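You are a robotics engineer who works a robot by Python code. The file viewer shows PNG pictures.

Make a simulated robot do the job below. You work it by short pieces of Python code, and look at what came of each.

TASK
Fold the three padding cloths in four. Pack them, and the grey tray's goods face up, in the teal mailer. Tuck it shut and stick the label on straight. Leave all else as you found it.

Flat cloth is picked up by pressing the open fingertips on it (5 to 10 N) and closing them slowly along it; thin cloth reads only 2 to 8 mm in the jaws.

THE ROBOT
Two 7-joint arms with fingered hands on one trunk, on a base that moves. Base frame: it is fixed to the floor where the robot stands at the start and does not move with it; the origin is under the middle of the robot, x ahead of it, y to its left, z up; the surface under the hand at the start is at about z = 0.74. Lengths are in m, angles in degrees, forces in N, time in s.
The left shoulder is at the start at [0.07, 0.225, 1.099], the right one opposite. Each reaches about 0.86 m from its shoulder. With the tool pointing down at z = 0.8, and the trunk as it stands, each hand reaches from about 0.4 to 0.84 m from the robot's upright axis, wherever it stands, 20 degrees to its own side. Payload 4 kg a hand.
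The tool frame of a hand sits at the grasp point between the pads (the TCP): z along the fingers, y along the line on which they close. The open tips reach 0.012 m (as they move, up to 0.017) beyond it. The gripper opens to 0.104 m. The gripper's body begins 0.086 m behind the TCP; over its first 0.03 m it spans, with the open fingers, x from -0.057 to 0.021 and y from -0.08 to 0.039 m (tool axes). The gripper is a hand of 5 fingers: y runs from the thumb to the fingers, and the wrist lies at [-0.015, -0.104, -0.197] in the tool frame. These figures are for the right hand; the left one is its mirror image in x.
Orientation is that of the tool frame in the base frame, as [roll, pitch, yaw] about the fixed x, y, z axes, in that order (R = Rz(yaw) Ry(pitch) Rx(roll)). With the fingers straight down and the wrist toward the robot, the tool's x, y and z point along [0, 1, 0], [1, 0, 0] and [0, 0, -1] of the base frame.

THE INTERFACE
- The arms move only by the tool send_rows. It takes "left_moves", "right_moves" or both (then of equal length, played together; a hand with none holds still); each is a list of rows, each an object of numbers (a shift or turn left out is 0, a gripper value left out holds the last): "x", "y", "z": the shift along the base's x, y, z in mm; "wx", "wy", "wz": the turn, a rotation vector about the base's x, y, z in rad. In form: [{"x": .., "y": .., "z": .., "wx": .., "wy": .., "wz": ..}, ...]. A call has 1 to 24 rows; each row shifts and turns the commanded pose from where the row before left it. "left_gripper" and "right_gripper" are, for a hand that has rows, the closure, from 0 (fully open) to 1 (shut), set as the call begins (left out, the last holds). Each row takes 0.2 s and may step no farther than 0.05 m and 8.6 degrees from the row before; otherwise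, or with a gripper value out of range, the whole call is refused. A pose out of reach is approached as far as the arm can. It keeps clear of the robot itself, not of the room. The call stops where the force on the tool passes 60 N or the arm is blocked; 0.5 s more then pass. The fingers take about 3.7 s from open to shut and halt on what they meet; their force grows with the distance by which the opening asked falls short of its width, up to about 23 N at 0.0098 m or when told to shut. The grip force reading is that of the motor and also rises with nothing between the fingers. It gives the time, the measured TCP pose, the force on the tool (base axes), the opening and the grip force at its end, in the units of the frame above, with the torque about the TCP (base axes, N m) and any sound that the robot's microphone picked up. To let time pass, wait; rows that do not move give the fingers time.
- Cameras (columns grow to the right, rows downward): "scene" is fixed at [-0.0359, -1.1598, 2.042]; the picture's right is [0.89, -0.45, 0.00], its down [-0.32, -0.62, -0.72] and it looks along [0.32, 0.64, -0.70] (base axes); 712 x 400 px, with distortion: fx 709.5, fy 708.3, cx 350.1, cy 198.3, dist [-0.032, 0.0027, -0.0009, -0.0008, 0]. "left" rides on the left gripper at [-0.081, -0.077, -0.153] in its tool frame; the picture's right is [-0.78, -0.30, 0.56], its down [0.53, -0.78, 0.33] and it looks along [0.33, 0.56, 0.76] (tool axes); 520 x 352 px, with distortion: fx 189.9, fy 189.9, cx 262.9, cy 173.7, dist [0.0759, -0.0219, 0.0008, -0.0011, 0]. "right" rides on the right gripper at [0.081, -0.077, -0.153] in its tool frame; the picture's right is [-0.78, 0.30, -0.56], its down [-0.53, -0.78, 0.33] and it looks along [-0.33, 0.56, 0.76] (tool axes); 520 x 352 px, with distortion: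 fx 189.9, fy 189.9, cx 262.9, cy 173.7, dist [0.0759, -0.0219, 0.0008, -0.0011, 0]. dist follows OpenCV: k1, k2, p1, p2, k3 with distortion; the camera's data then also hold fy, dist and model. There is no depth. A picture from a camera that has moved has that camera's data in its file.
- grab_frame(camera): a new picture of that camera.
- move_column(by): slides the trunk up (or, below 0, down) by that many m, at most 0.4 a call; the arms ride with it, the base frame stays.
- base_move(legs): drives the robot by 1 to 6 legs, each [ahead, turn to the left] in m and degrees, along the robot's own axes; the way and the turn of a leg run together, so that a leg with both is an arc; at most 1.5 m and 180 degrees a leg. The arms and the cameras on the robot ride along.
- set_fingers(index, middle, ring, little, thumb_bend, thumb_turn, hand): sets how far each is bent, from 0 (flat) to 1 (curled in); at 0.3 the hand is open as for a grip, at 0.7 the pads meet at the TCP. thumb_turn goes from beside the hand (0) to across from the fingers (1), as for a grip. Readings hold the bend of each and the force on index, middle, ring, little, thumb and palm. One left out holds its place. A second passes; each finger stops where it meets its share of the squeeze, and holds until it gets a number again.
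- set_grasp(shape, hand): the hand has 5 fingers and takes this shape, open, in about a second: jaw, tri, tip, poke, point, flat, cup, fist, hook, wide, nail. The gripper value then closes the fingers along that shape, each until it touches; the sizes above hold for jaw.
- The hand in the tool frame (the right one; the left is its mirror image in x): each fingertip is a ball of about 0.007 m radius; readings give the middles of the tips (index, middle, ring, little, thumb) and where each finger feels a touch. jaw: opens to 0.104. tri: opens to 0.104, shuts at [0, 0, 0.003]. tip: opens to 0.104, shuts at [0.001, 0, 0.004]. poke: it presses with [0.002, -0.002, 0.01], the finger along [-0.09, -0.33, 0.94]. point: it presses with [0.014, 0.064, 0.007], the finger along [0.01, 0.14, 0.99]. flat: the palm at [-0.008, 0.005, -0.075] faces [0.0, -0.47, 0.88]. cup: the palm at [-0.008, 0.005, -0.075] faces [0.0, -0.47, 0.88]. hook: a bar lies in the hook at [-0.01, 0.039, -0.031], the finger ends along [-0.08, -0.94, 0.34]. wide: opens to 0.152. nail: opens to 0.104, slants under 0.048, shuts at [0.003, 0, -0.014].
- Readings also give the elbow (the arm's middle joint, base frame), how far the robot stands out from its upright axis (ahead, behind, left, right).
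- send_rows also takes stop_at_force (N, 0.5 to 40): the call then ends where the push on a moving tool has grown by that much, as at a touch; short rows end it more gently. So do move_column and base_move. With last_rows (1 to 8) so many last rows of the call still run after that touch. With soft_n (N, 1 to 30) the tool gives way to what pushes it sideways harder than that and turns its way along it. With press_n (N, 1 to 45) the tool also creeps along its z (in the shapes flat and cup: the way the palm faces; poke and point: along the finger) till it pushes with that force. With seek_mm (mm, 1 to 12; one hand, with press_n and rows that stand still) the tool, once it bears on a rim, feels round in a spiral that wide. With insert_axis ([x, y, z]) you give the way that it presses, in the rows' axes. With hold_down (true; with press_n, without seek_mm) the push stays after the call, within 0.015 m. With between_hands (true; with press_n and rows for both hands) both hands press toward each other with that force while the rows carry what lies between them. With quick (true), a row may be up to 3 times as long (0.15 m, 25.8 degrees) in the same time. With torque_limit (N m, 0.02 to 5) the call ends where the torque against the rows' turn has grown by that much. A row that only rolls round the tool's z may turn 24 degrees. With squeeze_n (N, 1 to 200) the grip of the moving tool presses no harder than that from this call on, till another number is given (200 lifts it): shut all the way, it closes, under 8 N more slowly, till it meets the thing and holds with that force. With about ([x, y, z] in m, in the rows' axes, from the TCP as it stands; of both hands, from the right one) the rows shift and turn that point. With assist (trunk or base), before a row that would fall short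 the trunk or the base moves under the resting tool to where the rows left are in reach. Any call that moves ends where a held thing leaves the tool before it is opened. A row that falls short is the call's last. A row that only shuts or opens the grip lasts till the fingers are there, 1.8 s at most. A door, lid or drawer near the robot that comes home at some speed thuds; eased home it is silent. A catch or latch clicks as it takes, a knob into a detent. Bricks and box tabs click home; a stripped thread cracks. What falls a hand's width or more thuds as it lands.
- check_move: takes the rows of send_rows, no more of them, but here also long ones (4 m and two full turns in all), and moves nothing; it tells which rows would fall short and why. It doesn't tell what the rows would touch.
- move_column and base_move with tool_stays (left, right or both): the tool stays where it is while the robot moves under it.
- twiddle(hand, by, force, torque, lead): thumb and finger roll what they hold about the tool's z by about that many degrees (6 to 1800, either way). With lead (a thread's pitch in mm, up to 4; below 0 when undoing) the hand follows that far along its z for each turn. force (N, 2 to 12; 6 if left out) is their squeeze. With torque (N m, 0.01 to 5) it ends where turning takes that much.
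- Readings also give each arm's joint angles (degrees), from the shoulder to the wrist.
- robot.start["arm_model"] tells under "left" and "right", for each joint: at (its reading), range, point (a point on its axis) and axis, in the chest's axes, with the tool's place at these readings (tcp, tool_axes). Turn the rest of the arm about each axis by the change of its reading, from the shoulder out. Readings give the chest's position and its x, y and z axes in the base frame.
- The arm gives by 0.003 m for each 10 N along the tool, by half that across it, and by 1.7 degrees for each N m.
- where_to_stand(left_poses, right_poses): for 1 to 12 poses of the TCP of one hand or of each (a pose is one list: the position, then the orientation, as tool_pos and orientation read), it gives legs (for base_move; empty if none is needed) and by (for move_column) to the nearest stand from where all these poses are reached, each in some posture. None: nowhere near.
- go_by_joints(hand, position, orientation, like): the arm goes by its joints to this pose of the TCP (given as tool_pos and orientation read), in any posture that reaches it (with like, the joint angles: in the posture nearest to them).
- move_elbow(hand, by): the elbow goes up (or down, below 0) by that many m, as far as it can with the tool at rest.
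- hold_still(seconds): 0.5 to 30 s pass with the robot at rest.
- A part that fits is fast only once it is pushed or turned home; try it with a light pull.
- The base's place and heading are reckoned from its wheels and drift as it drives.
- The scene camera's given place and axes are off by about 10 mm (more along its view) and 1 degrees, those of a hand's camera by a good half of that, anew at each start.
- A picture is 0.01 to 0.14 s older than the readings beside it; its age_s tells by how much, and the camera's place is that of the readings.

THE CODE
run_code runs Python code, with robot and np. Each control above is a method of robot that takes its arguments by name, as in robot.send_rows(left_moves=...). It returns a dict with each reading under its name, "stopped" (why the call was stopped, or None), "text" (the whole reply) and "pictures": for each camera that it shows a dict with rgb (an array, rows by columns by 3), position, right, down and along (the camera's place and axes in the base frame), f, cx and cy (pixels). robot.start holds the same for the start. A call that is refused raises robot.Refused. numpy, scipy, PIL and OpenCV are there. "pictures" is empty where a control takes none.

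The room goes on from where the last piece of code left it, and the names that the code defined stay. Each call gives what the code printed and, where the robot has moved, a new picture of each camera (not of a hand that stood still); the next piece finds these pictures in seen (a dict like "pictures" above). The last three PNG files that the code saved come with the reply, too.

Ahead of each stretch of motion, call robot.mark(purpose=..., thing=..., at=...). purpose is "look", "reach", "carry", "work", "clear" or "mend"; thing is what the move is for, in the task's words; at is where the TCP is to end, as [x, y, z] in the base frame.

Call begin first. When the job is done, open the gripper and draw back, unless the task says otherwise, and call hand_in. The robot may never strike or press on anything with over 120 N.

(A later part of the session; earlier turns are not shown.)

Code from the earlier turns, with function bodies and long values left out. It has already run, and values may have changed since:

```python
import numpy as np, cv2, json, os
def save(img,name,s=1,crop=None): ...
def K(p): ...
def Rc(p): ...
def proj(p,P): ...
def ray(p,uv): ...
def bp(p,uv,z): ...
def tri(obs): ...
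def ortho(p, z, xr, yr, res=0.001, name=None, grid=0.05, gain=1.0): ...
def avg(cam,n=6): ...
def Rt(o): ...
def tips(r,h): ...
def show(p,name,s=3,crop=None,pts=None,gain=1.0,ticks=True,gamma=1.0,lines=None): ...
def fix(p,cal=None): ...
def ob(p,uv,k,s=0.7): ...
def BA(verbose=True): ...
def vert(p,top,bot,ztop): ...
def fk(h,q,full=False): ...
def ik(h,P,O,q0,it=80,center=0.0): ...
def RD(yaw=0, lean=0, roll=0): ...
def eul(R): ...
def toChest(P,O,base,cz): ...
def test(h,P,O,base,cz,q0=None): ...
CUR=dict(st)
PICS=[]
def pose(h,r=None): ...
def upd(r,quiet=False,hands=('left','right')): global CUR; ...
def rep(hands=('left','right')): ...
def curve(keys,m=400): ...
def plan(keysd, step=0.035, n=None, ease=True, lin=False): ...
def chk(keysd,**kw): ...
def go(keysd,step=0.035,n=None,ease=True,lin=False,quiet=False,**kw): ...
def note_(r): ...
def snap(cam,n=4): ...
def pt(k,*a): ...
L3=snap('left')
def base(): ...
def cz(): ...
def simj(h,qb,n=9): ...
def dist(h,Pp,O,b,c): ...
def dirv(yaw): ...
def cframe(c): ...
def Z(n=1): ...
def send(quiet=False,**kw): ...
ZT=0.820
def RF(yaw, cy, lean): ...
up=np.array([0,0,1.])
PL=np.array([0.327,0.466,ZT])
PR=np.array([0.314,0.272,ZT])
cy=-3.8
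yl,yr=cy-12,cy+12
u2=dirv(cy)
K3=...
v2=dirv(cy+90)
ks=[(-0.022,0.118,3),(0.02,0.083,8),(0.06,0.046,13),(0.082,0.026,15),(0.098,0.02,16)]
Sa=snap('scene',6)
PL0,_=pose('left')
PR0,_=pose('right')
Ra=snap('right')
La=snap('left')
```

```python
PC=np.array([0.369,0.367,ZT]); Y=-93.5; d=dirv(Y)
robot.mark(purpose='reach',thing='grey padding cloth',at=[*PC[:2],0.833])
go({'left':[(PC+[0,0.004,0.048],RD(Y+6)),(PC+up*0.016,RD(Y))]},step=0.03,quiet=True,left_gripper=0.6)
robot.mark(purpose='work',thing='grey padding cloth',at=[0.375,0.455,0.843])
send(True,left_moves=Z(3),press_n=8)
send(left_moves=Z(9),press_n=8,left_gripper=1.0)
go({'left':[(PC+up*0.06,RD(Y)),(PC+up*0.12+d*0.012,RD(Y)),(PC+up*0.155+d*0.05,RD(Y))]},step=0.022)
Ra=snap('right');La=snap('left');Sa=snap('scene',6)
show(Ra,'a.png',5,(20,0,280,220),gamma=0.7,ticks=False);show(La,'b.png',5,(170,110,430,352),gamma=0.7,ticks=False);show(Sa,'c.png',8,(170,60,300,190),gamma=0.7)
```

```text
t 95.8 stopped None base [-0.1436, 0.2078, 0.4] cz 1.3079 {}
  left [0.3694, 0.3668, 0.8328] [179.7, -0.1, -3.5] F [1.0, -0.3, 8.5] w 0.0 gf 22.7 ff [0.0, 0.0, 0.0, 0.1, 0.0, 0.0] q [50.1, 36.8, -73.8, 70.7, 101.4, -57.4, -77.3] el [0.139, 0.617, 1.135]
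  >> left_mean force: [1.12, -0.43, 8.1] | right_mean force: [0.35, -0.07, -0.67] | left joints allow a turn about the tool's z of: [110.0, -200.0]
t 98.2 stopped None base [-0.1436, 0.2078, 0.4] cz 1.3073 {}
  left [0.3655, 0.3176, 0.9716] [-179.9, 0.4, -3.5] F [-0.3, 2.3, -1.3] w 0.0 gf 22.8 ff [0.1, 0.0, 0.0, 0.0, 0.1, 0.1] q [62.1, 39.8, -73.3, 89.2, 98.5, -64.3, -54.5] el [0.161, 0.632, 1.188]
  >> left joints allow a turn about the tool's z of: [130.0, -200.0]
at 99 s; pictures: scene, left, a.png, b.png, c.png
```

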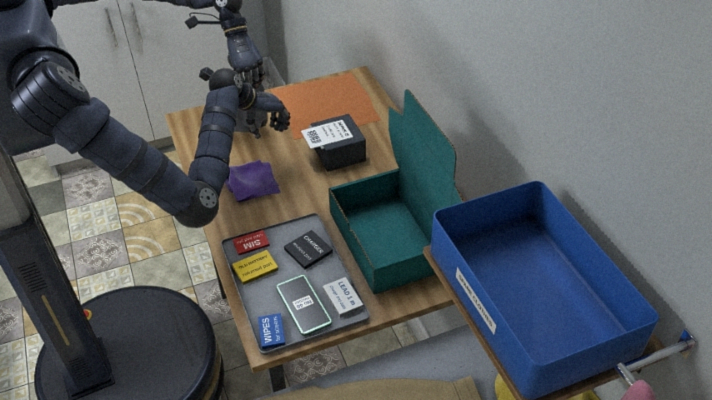

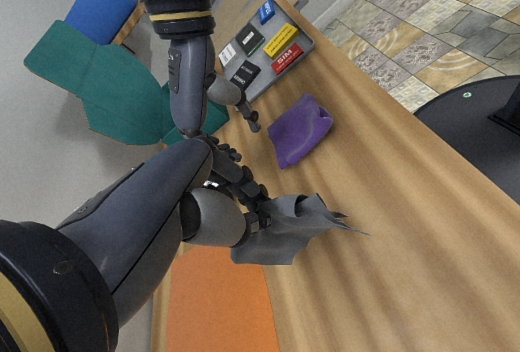

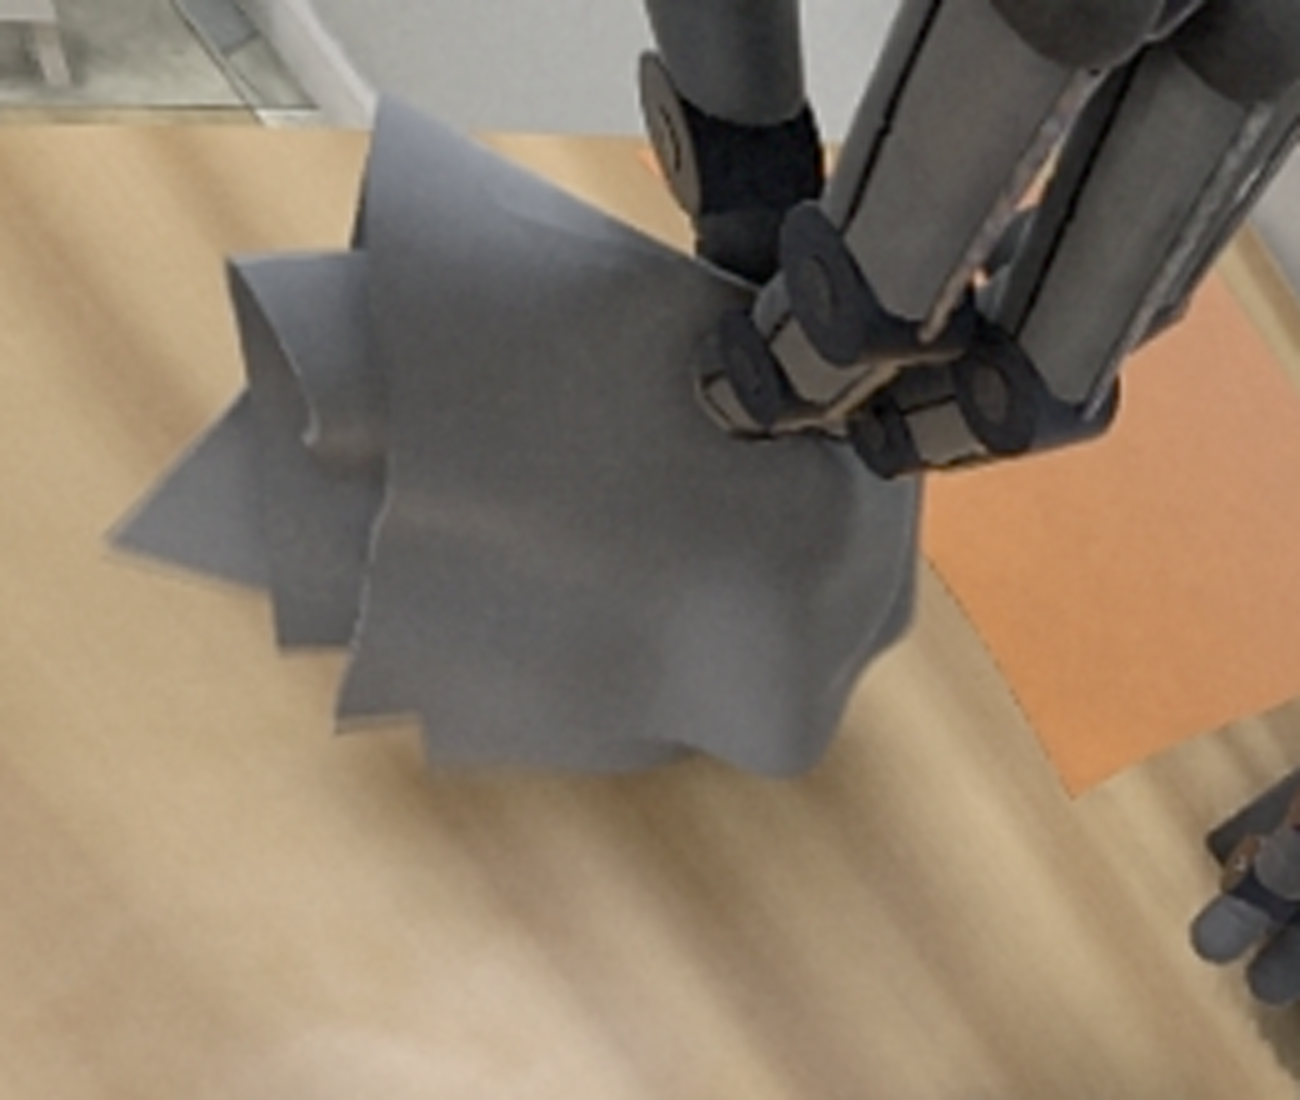

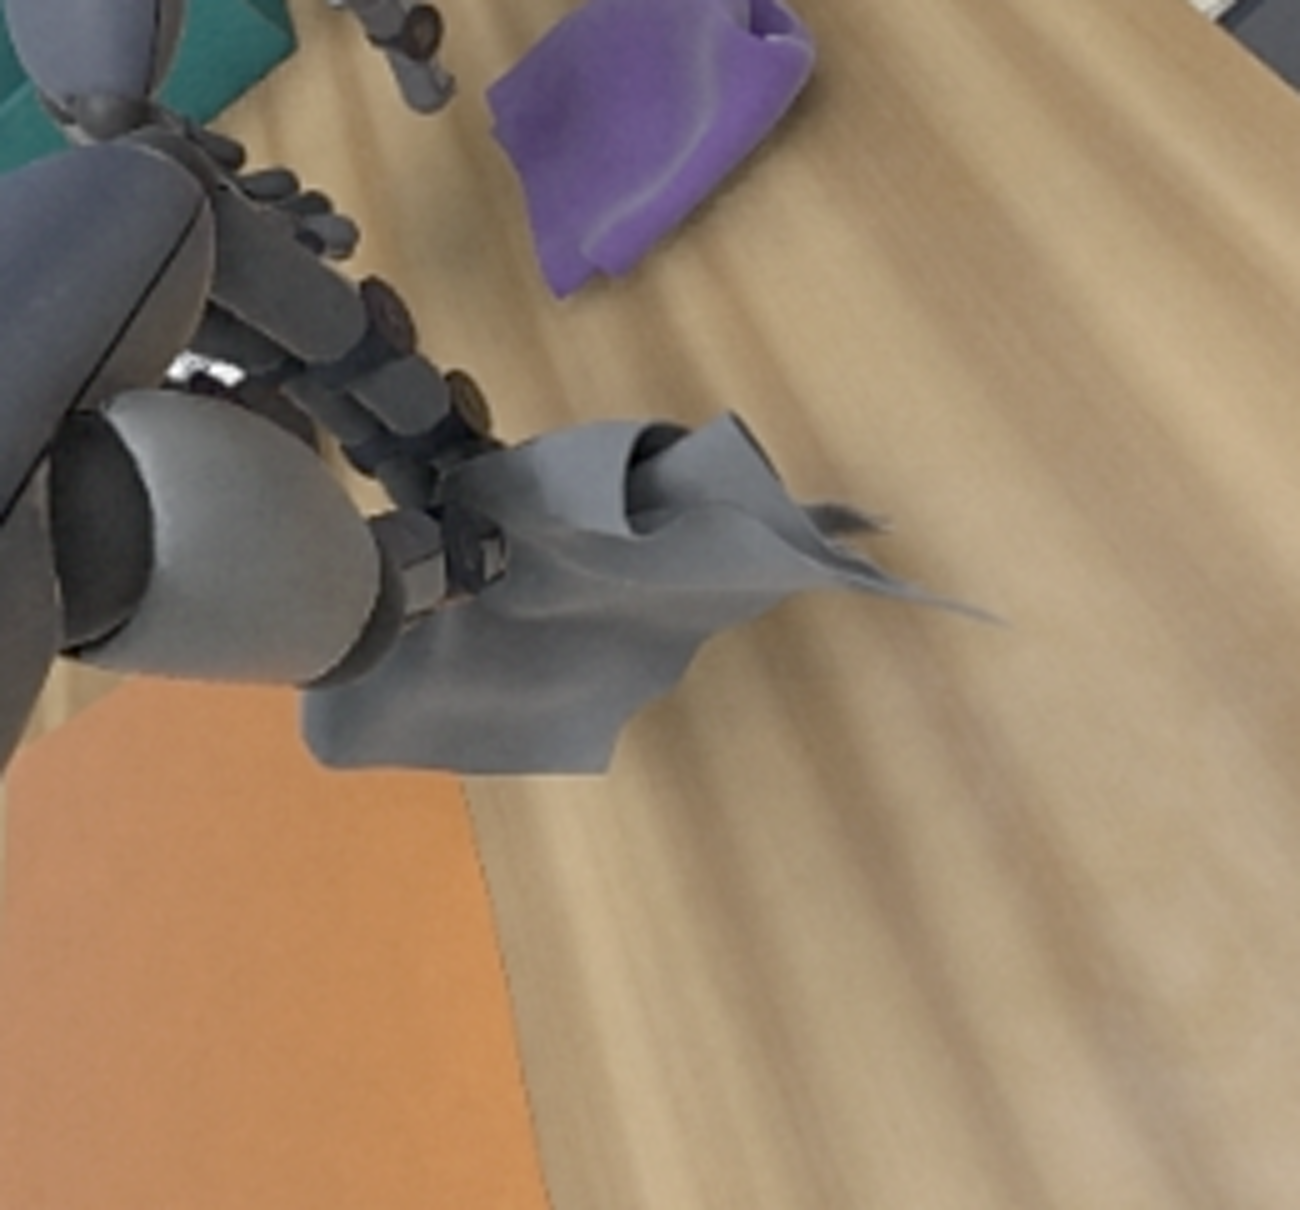

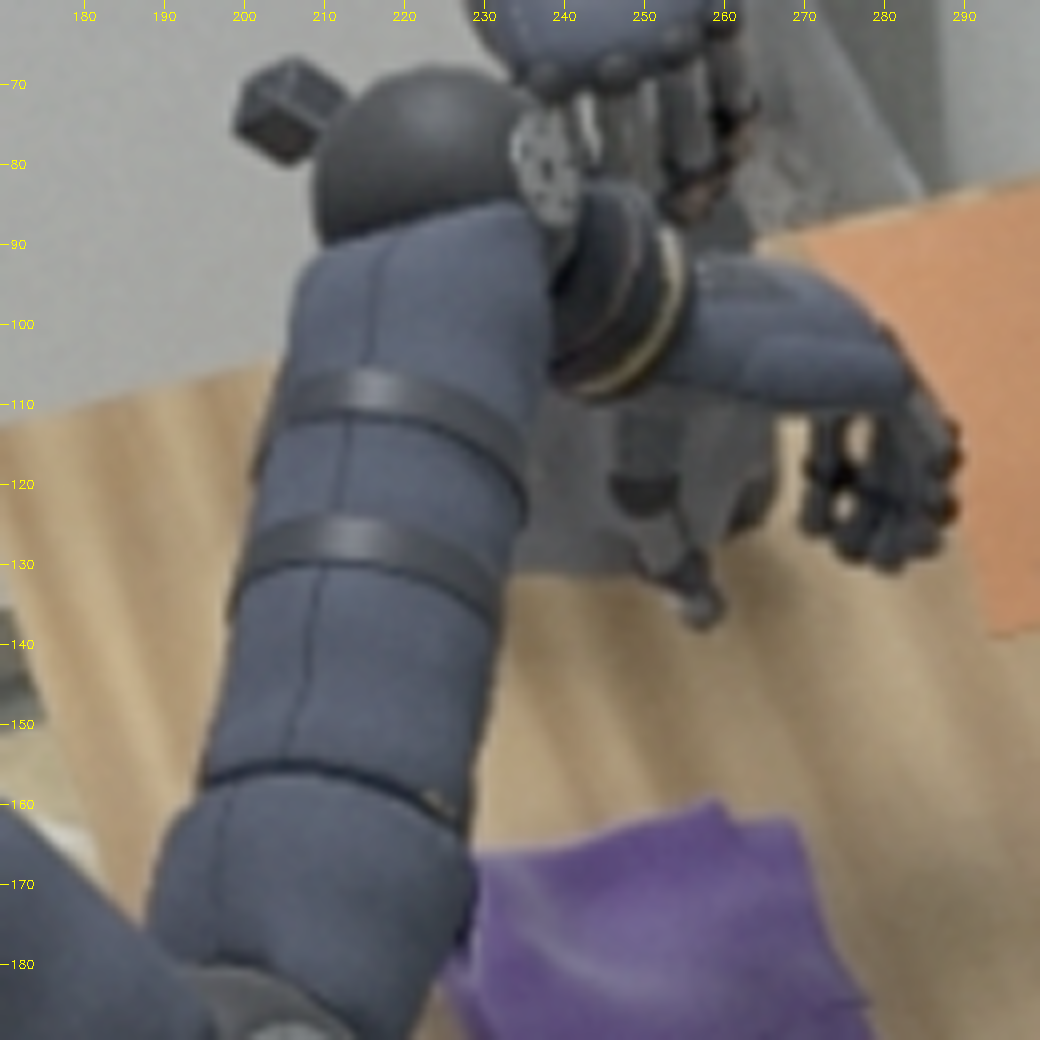

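```python
ra,la=fix(Ra),fix(La)
for n,a,b in [('outer ridge',(96,18),(297,200)),('inner ridge',(65.5,51.7),(316,192.5)),('corner A',(41.3,108.5),(371,234.5)),('corner B',(75.7,130.5),(348,215)),('corner C',(87,146.5),(336,217))]:
    X,e=tri([(ra,a),(la,b)]); print(n,X.round(4),e)
print(pose('left')[0])
show(La,'b.png',9,(220,170,390,280),gamma=0.6);show(Ra,'a.png',7,(30,0,220,170),gamma=0.6)
```

```text
outer ridge [0.3271 0.3357 0.9905] [0.0027, 0.0027]
inner ridge [0.3119 0.3329 0.9747] [0.0004, 0.0004]
corner A [0.3006 0.3646 0.8842] [0.0005, 0.0005]
corner B [0.3075 0.3379 0.8866] [0.0, 0.0]
corner C [0.3153 0.3296 0.8694] [0.0068, 0.0068]
[0.3655 0.3176 0.9716]
at 99 s; pictures: b.png, a.png
```

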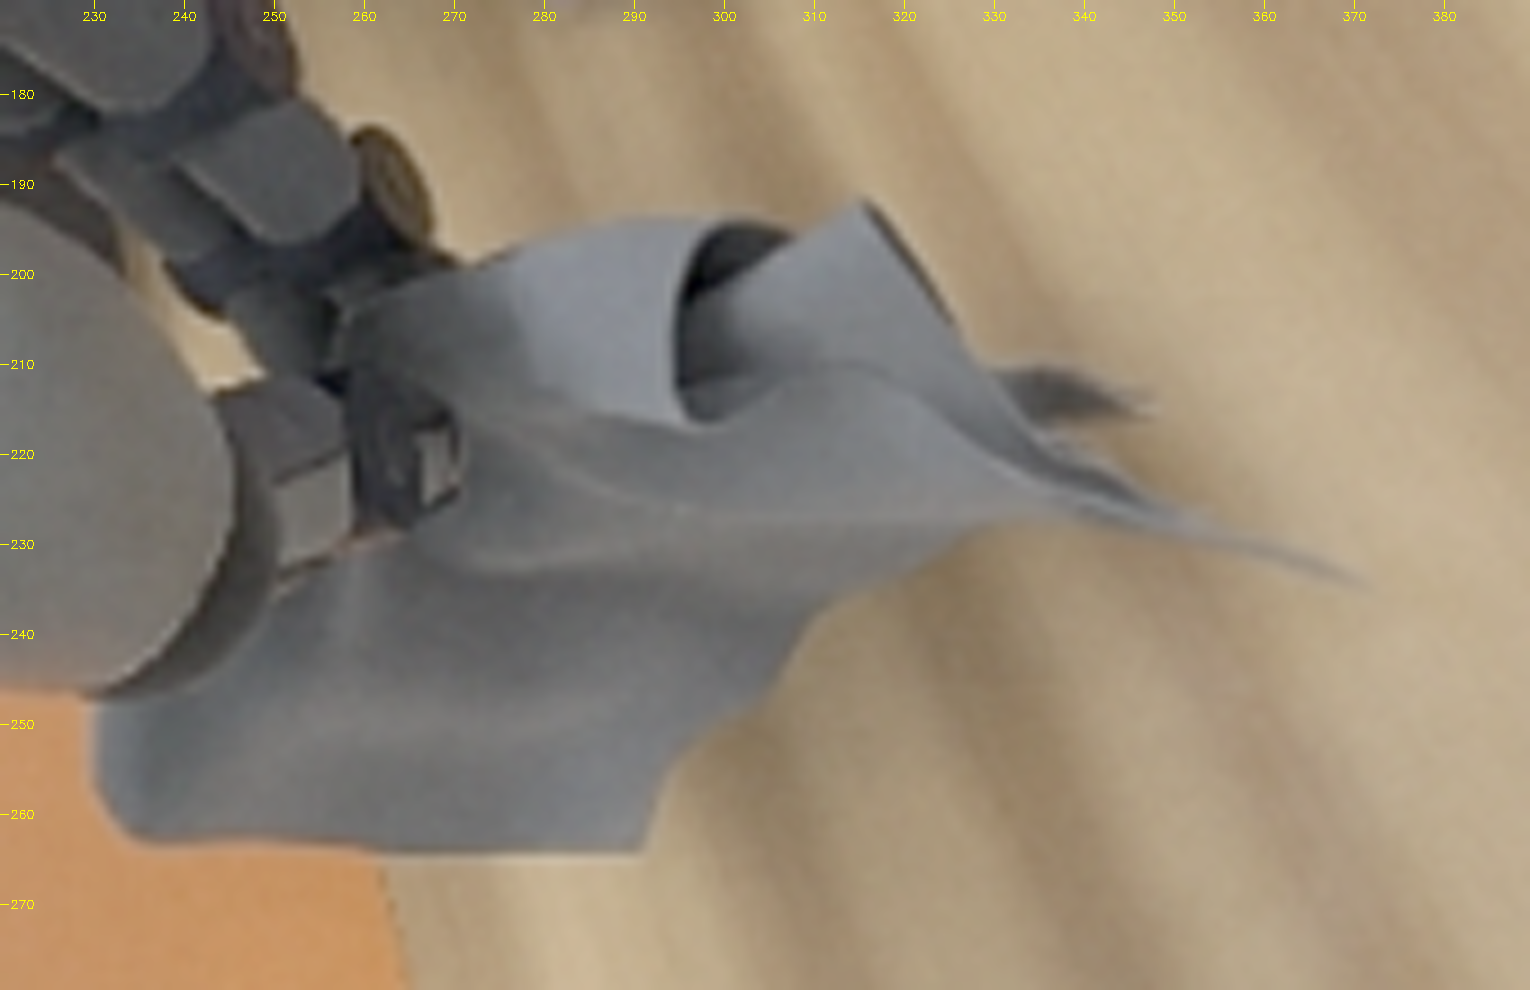

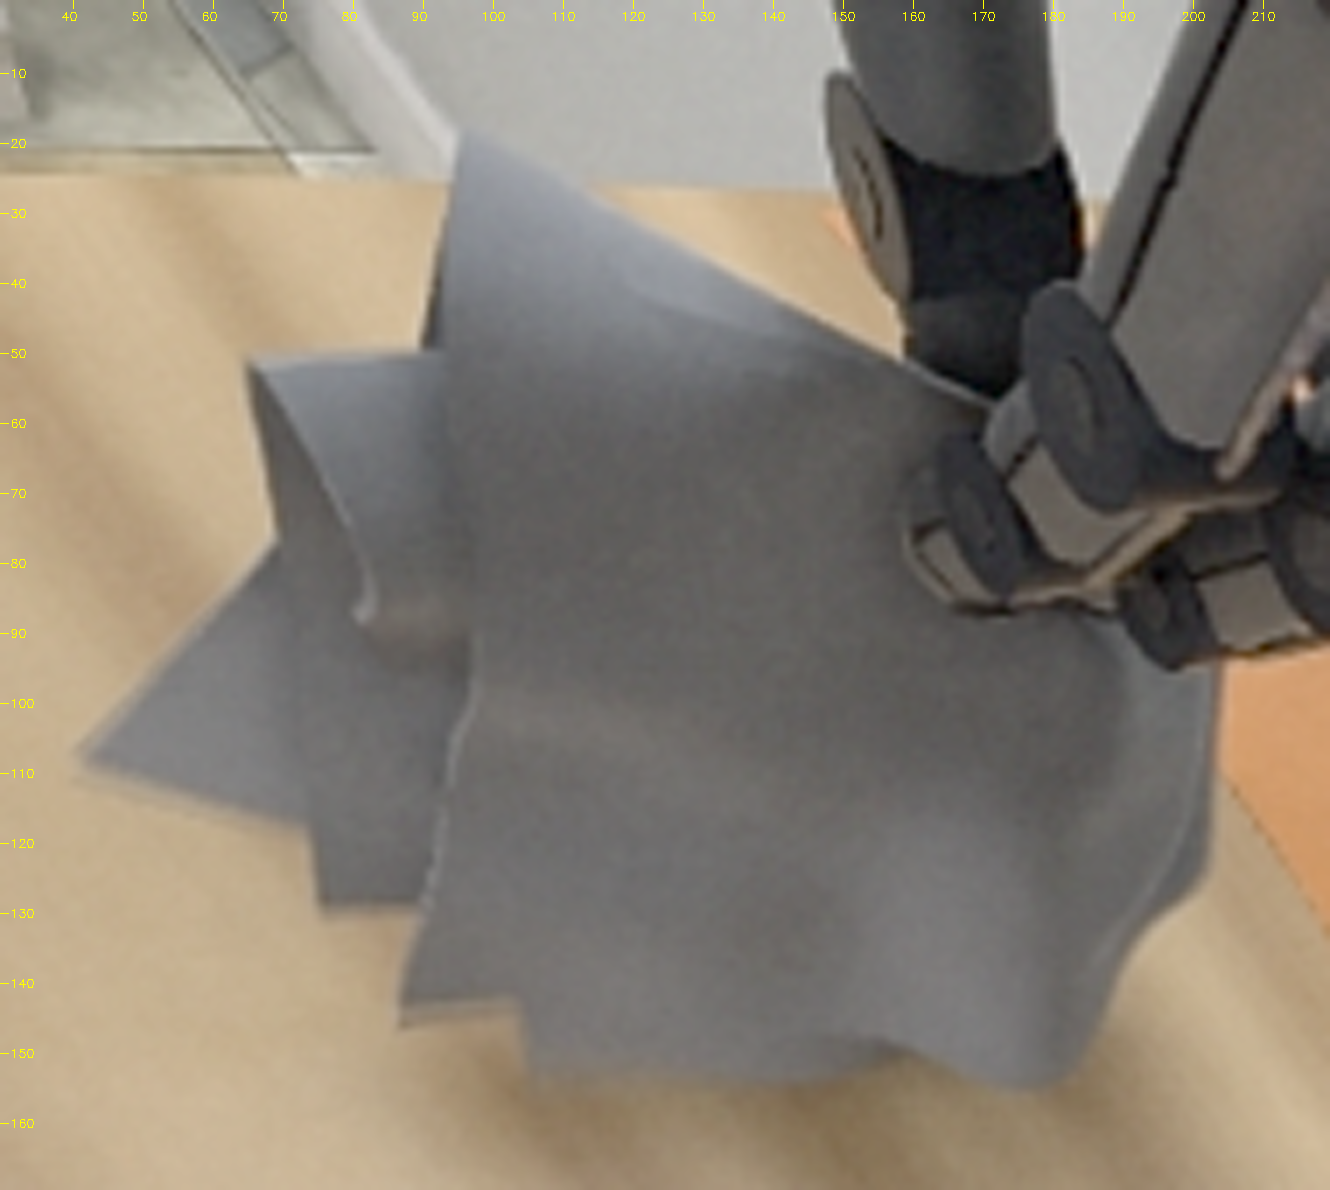

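```python
B=np.array([0.360,0.305,ZT]); dd=-d
ks=[(0.0,0.135,0),(0.035,0.108,-3),(0.085,0.075,-8),(0.13,0.043,-13),(0.15,0.028,-15),(0.165,0.024,-15)]
go({'left':[(B+dd*a+up*b,RD(Y,l)) for a,b,l in ks]},step=0.018)
Ra=snap('right');La=snap('left')
show(Ra,'a.png',6,(0,0,220,190),gamma=0.7,ticks=False);show(La,'b.png',5,(170,60,430,330),gamma=0.7,ticks=False)
```

```text
t 102.4 stopped None base [-0.1436, 0.2078, 0.4] cz 1.3073 {}
  left [0.3697, 0.4699, 0.8439] [165.1, -0.1, -3.5] F [0.6, 1.3, -0.2] w 0.0 gf 23.2 ff [0.1, 0.1, 0.0, 0.0, 0.0, 0.1] q [44.3, 42.2, -60.9, 54.7, 120.4, -73.0, -104.8] el [0.109, 0.643, 1.131]
  >> left joints allow a turn about the tool's z of: [80.0, -60.0]
at 102 s; pictures: scene, left, a.png, b.png
```

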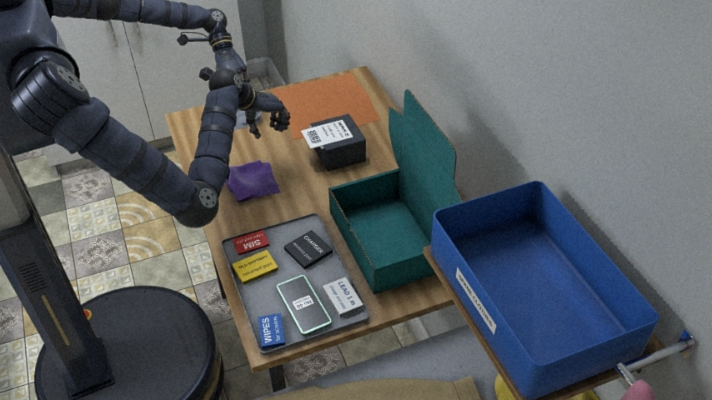

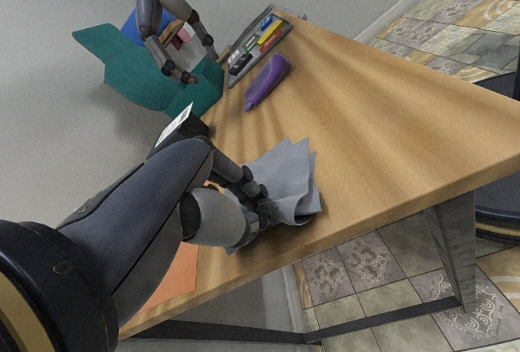

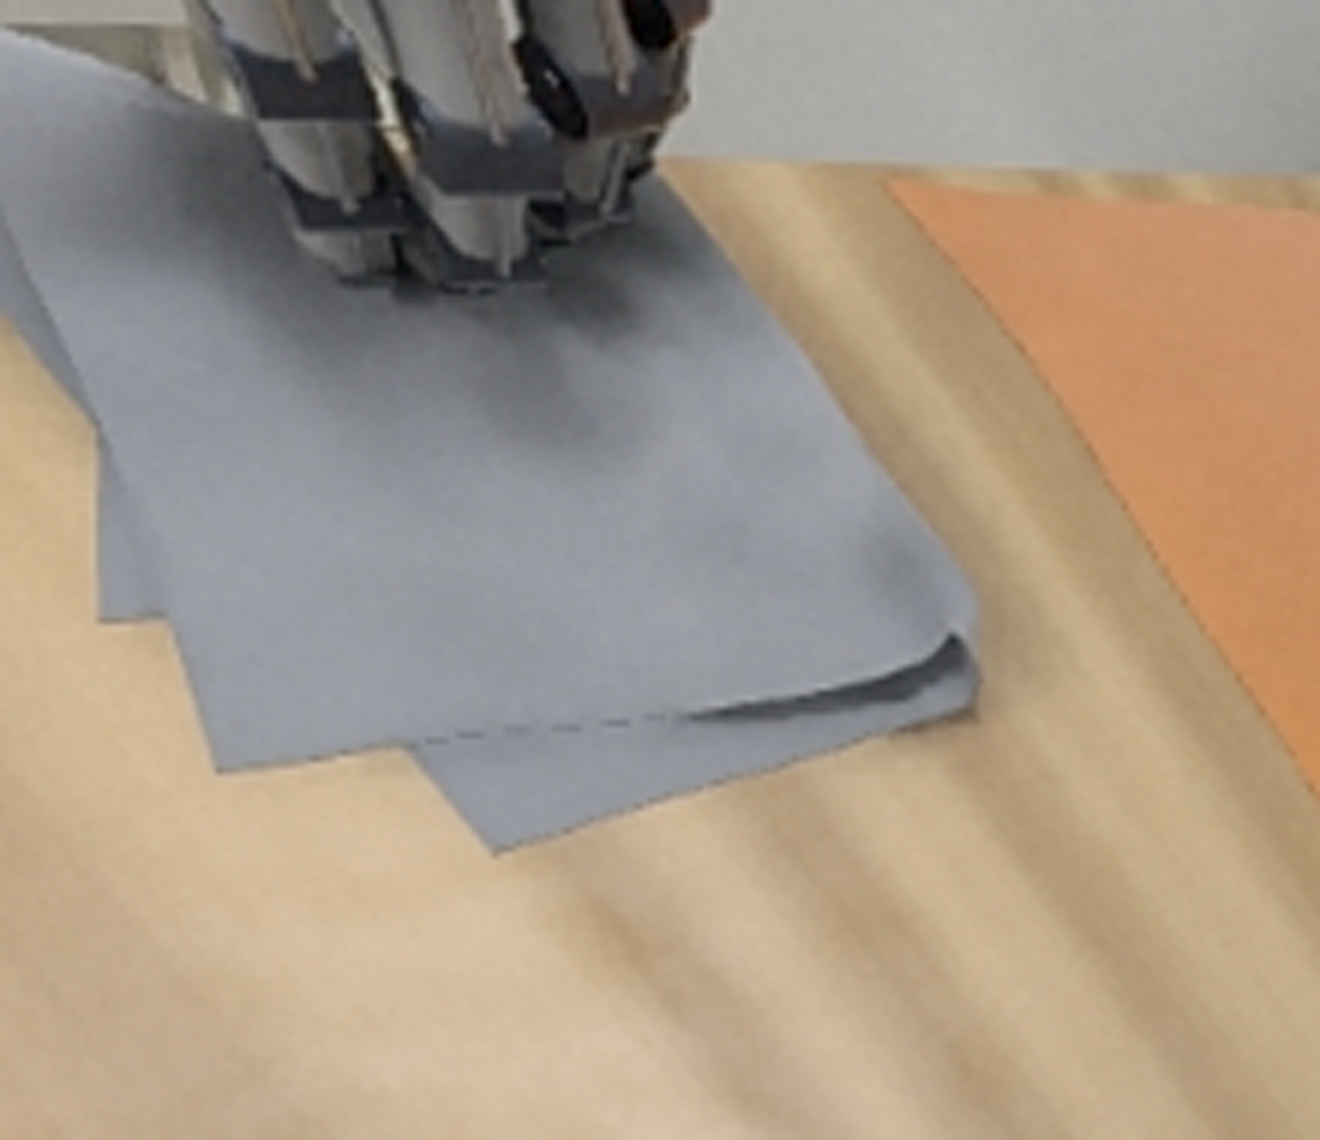

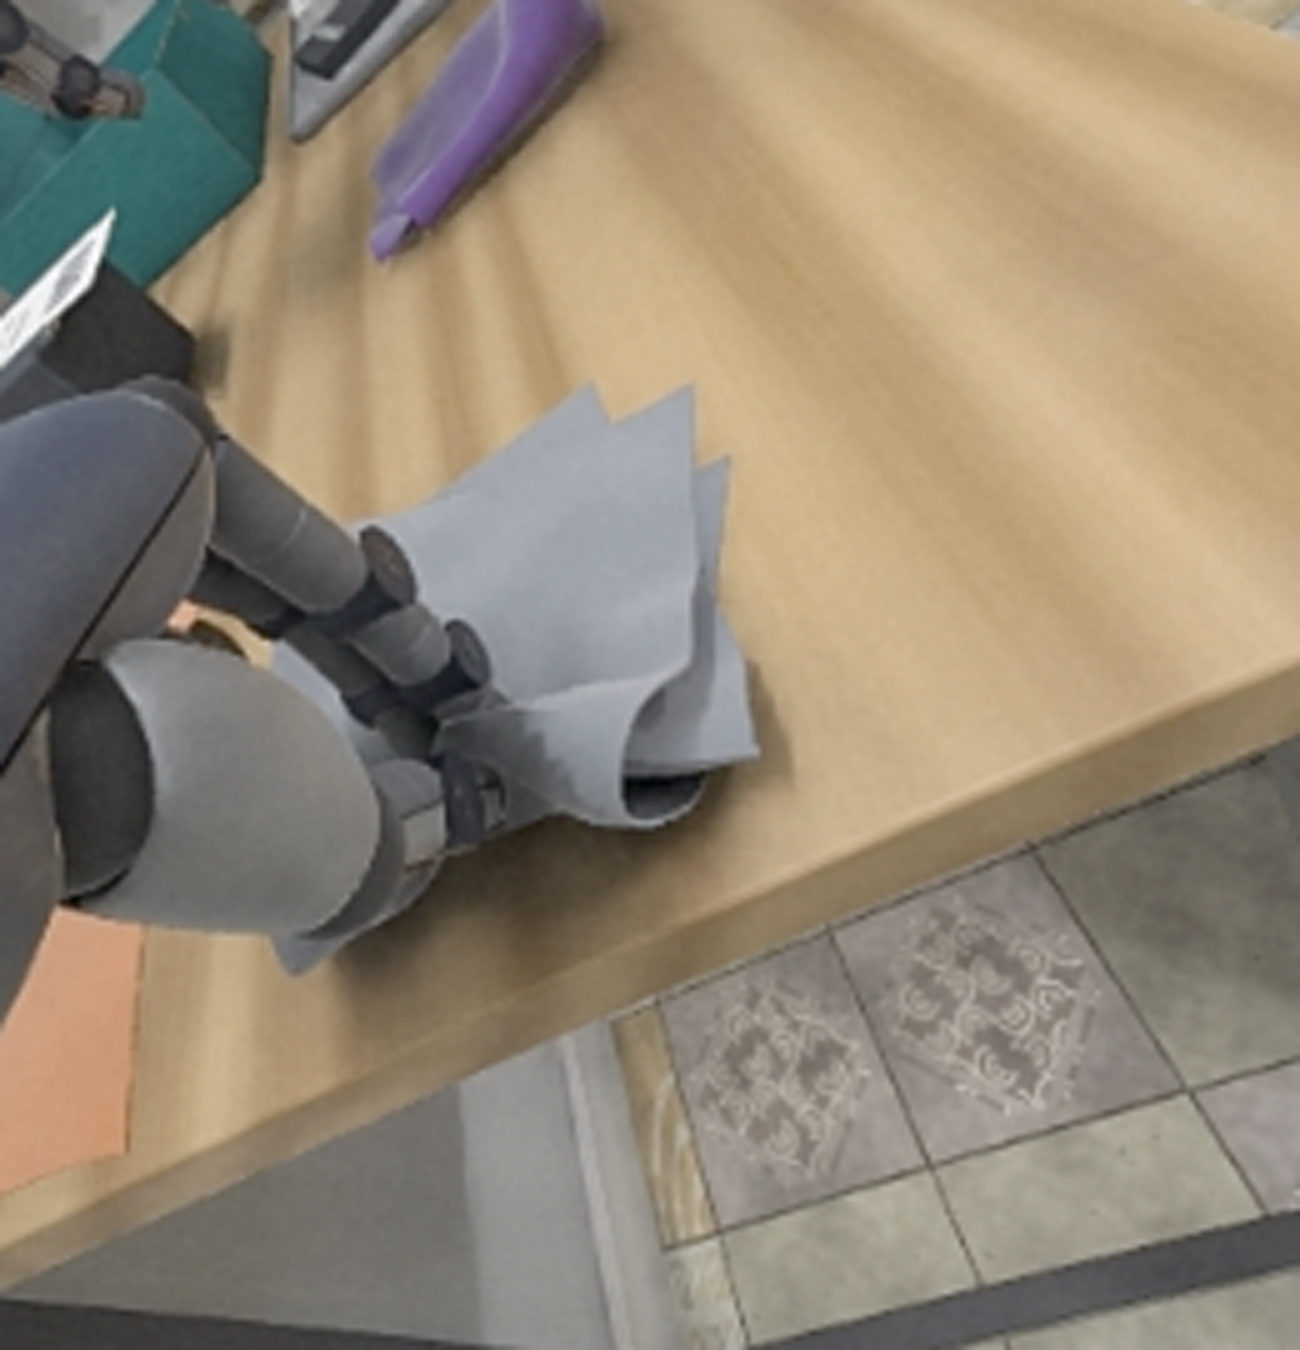

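```python
robot.mark(purpose='clear',thing='grey padding cloth',at=[0.42,0.44,0.95])
send(True,left_moves=Z(4),left_gripper=0.64)
P0,_=pose('left')
go({'left':[(P0+up*0.04+dd*0.004,RD(Y,-14)),((0.40,0.455,0.935),RD(-60)),((0.43,0.44,0.95),RD(-30))]},step=0.035)
Ra=snap('right');La=snap('left')
ortho(fix(Ra),ZT+.006,(0.25,0.55),(0.25,0.55),0.0004,'a.png',gain=1.2,grid=0.025)
print([(p['id'],p['cam']) for p in PICS][:12])
pp=[p for p in PICS if p['cam']=='right'][2]
print('left leg foot',bp(fix(pp),[(57,167),(90,134)],0.0).round(3),'right leg',bp(fix(pp),[(250,260)],0.0).round(3))
ortho(fix(pp),0.0,(-0.2,0.8),(-0.6,0.7),0.0015,'b.png',grid=0.1,gain=1.5)
ortho(fix(L3),ZT+.001,(0.44,0.78),(0.17,0.55),0.0004,'c.png',gain=1.2,grid=0.025)
```

```text
t 107.4 stopped None base [-0.1436, 0.2078, 0.4] cz 1.3078 {}
  left [0.4298, 0.4398, 0.9493] [179.9, -0.2, 59.8] F [0.6, 1.2, 0.1] w 0.0397 gf 0.0 ff [0.0, 0.0, 0.0, 0.0, 0.0, 0.1] q [56.7, 53.8, -72.9, 96.3, 60.8, -45.6, 14.6] el [0.102, 0.69, 1.197]
  >> left joints allow a turn about the tool's z of: [160.0, -170.0]
[(0, 'scene'), (1, 'scene'), (2, 'left'), (3, 'right'), (4, 'scene'), (5, 'left'), (6, 'right'), (7, 'right'), (8, 'left'), (9, 'right'), (10, 'left'), (11, 'right')]
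left leg foot [[0.231 0.483 0.   ]
 [0.397 0.533 0.   ]] right leg [[ 0.399 -0.407  0.   ]]
at 107 s; pictures: scene, left, a.png, b.png, c.png
```

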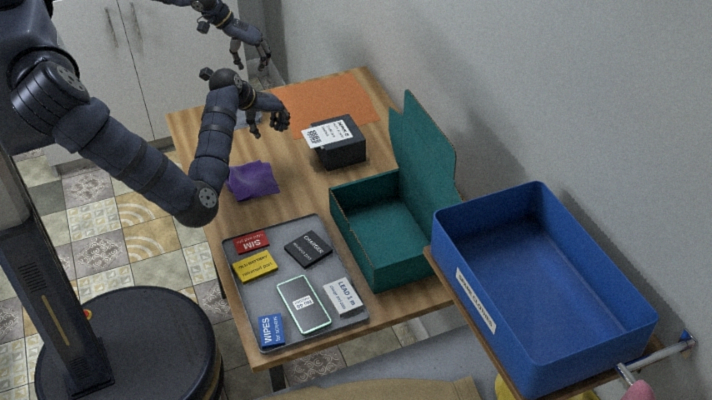

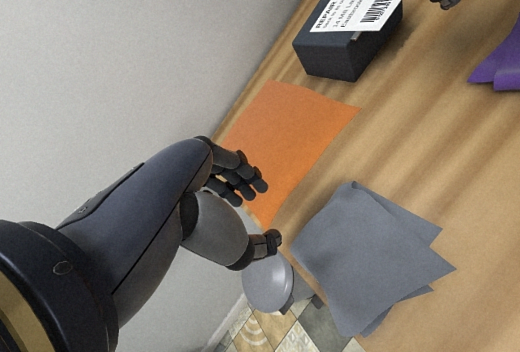

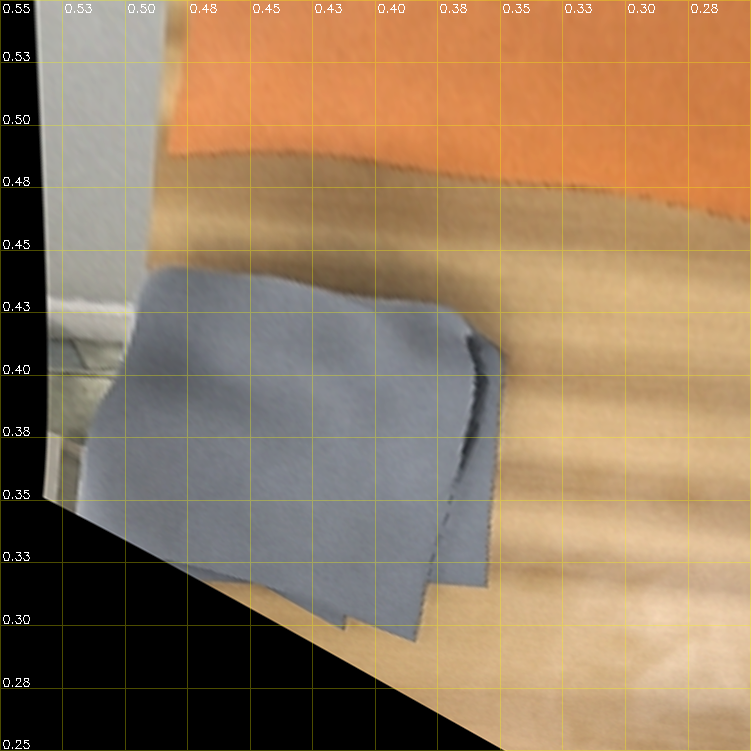

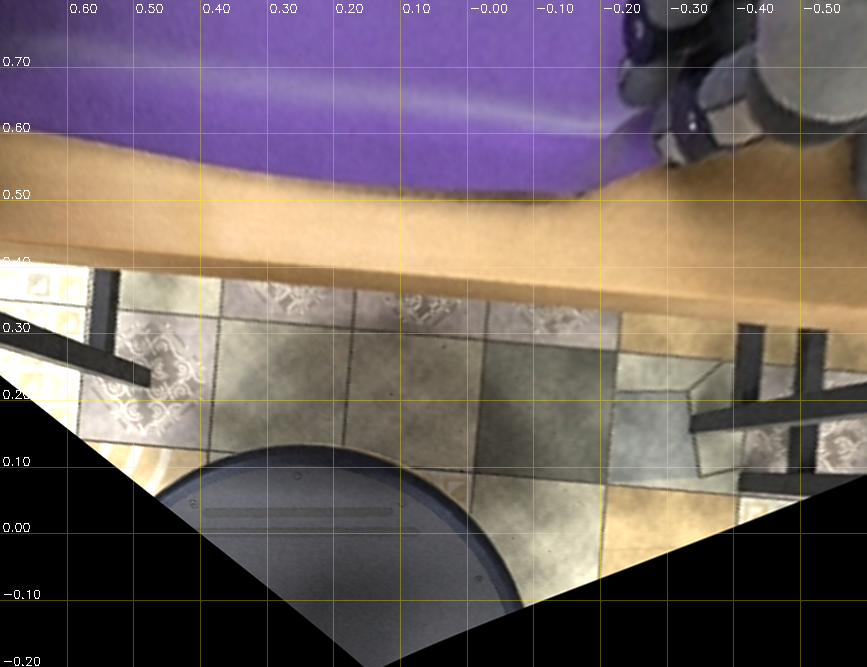

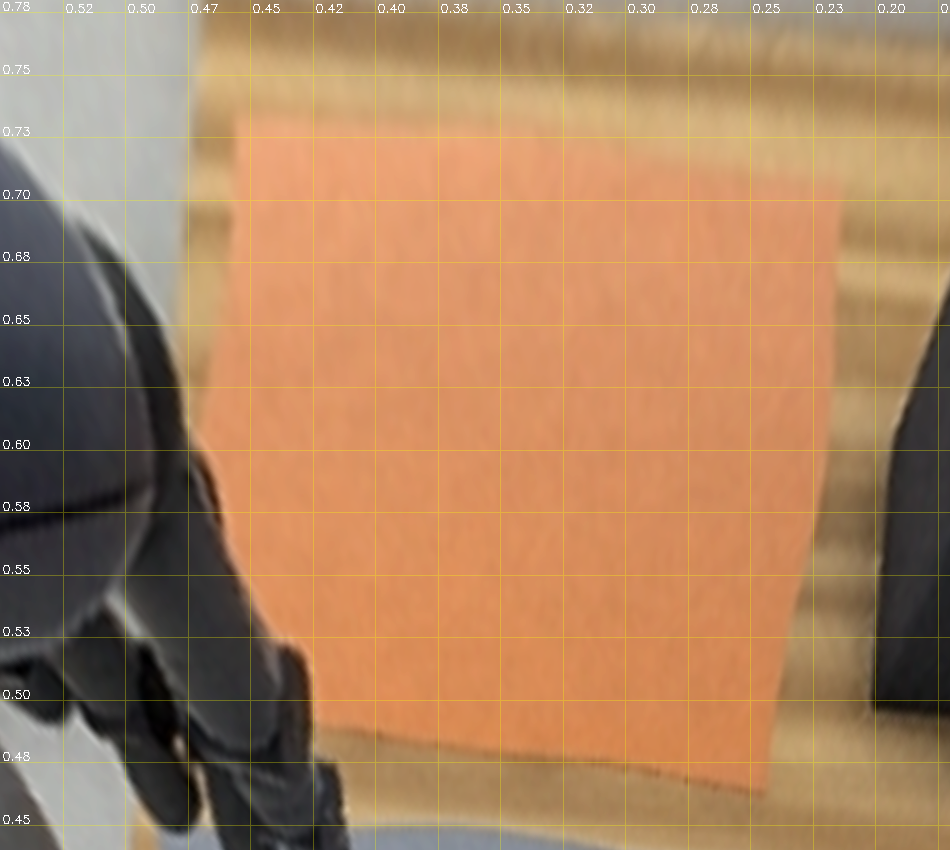

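```python
robot.mark(purpose='reach',thing='orange padding cloth',at=[0.59,0.265,0.84])
r=upd(robot.base_move(legs=[[0.15,8]])); note_(r)
Ra=snap('right');La=snap('left');Sa=snap('scene',6)
ortho(fix(Ra),ZT+.001,(0.40,0.78),(0.17,0.55),0.0004,'a.png',gain=1.2,grid=0.025)
ortho(fix(La),ZT+.001,(0.40,0.78),(0.17,0.55),0.0004,'b.png',gain=1.2,grid=0.025)
show(fix(Sa),'c.png',5,(170,20,420,220),np.r_[tips(CUR,'left'),tips(CUR,'right')],gamma=0.8)
```

```text
t 109.4 stopped None base [0.0044, 0.2216, 8.5] cz 1.3078 {}
  left [0.5387, 0.5277, 0.9499] [179.9, -0.2, 67.8] F [0.1, 1.0, -0.7] w 0.0397 gf 0.1 ff [0.0, 0.0, 0.0, 0.0, 0.0, 0.1] q [56.6, 53.9, -72.8, 96.4, 60.8, -45.6, 14.6] el [0.18, 0.73, 1.197]
  right [0.516, 0.262, 0.9352] [179.9, 0.2, 118.1] F [0.1, -0.6, -1.7] w 0.039 gf 0.0 ff [0.0, 0.0, 0.1, 0.0, 0.0, 0.0] q [34.1, 21.7, -53.7, 105.9, 18.3, -77.9, 38.3] el [0.304, -0.073, 1.055]
at 109 s; pictures: scene, right, left, a.png, b.png, c.png
```

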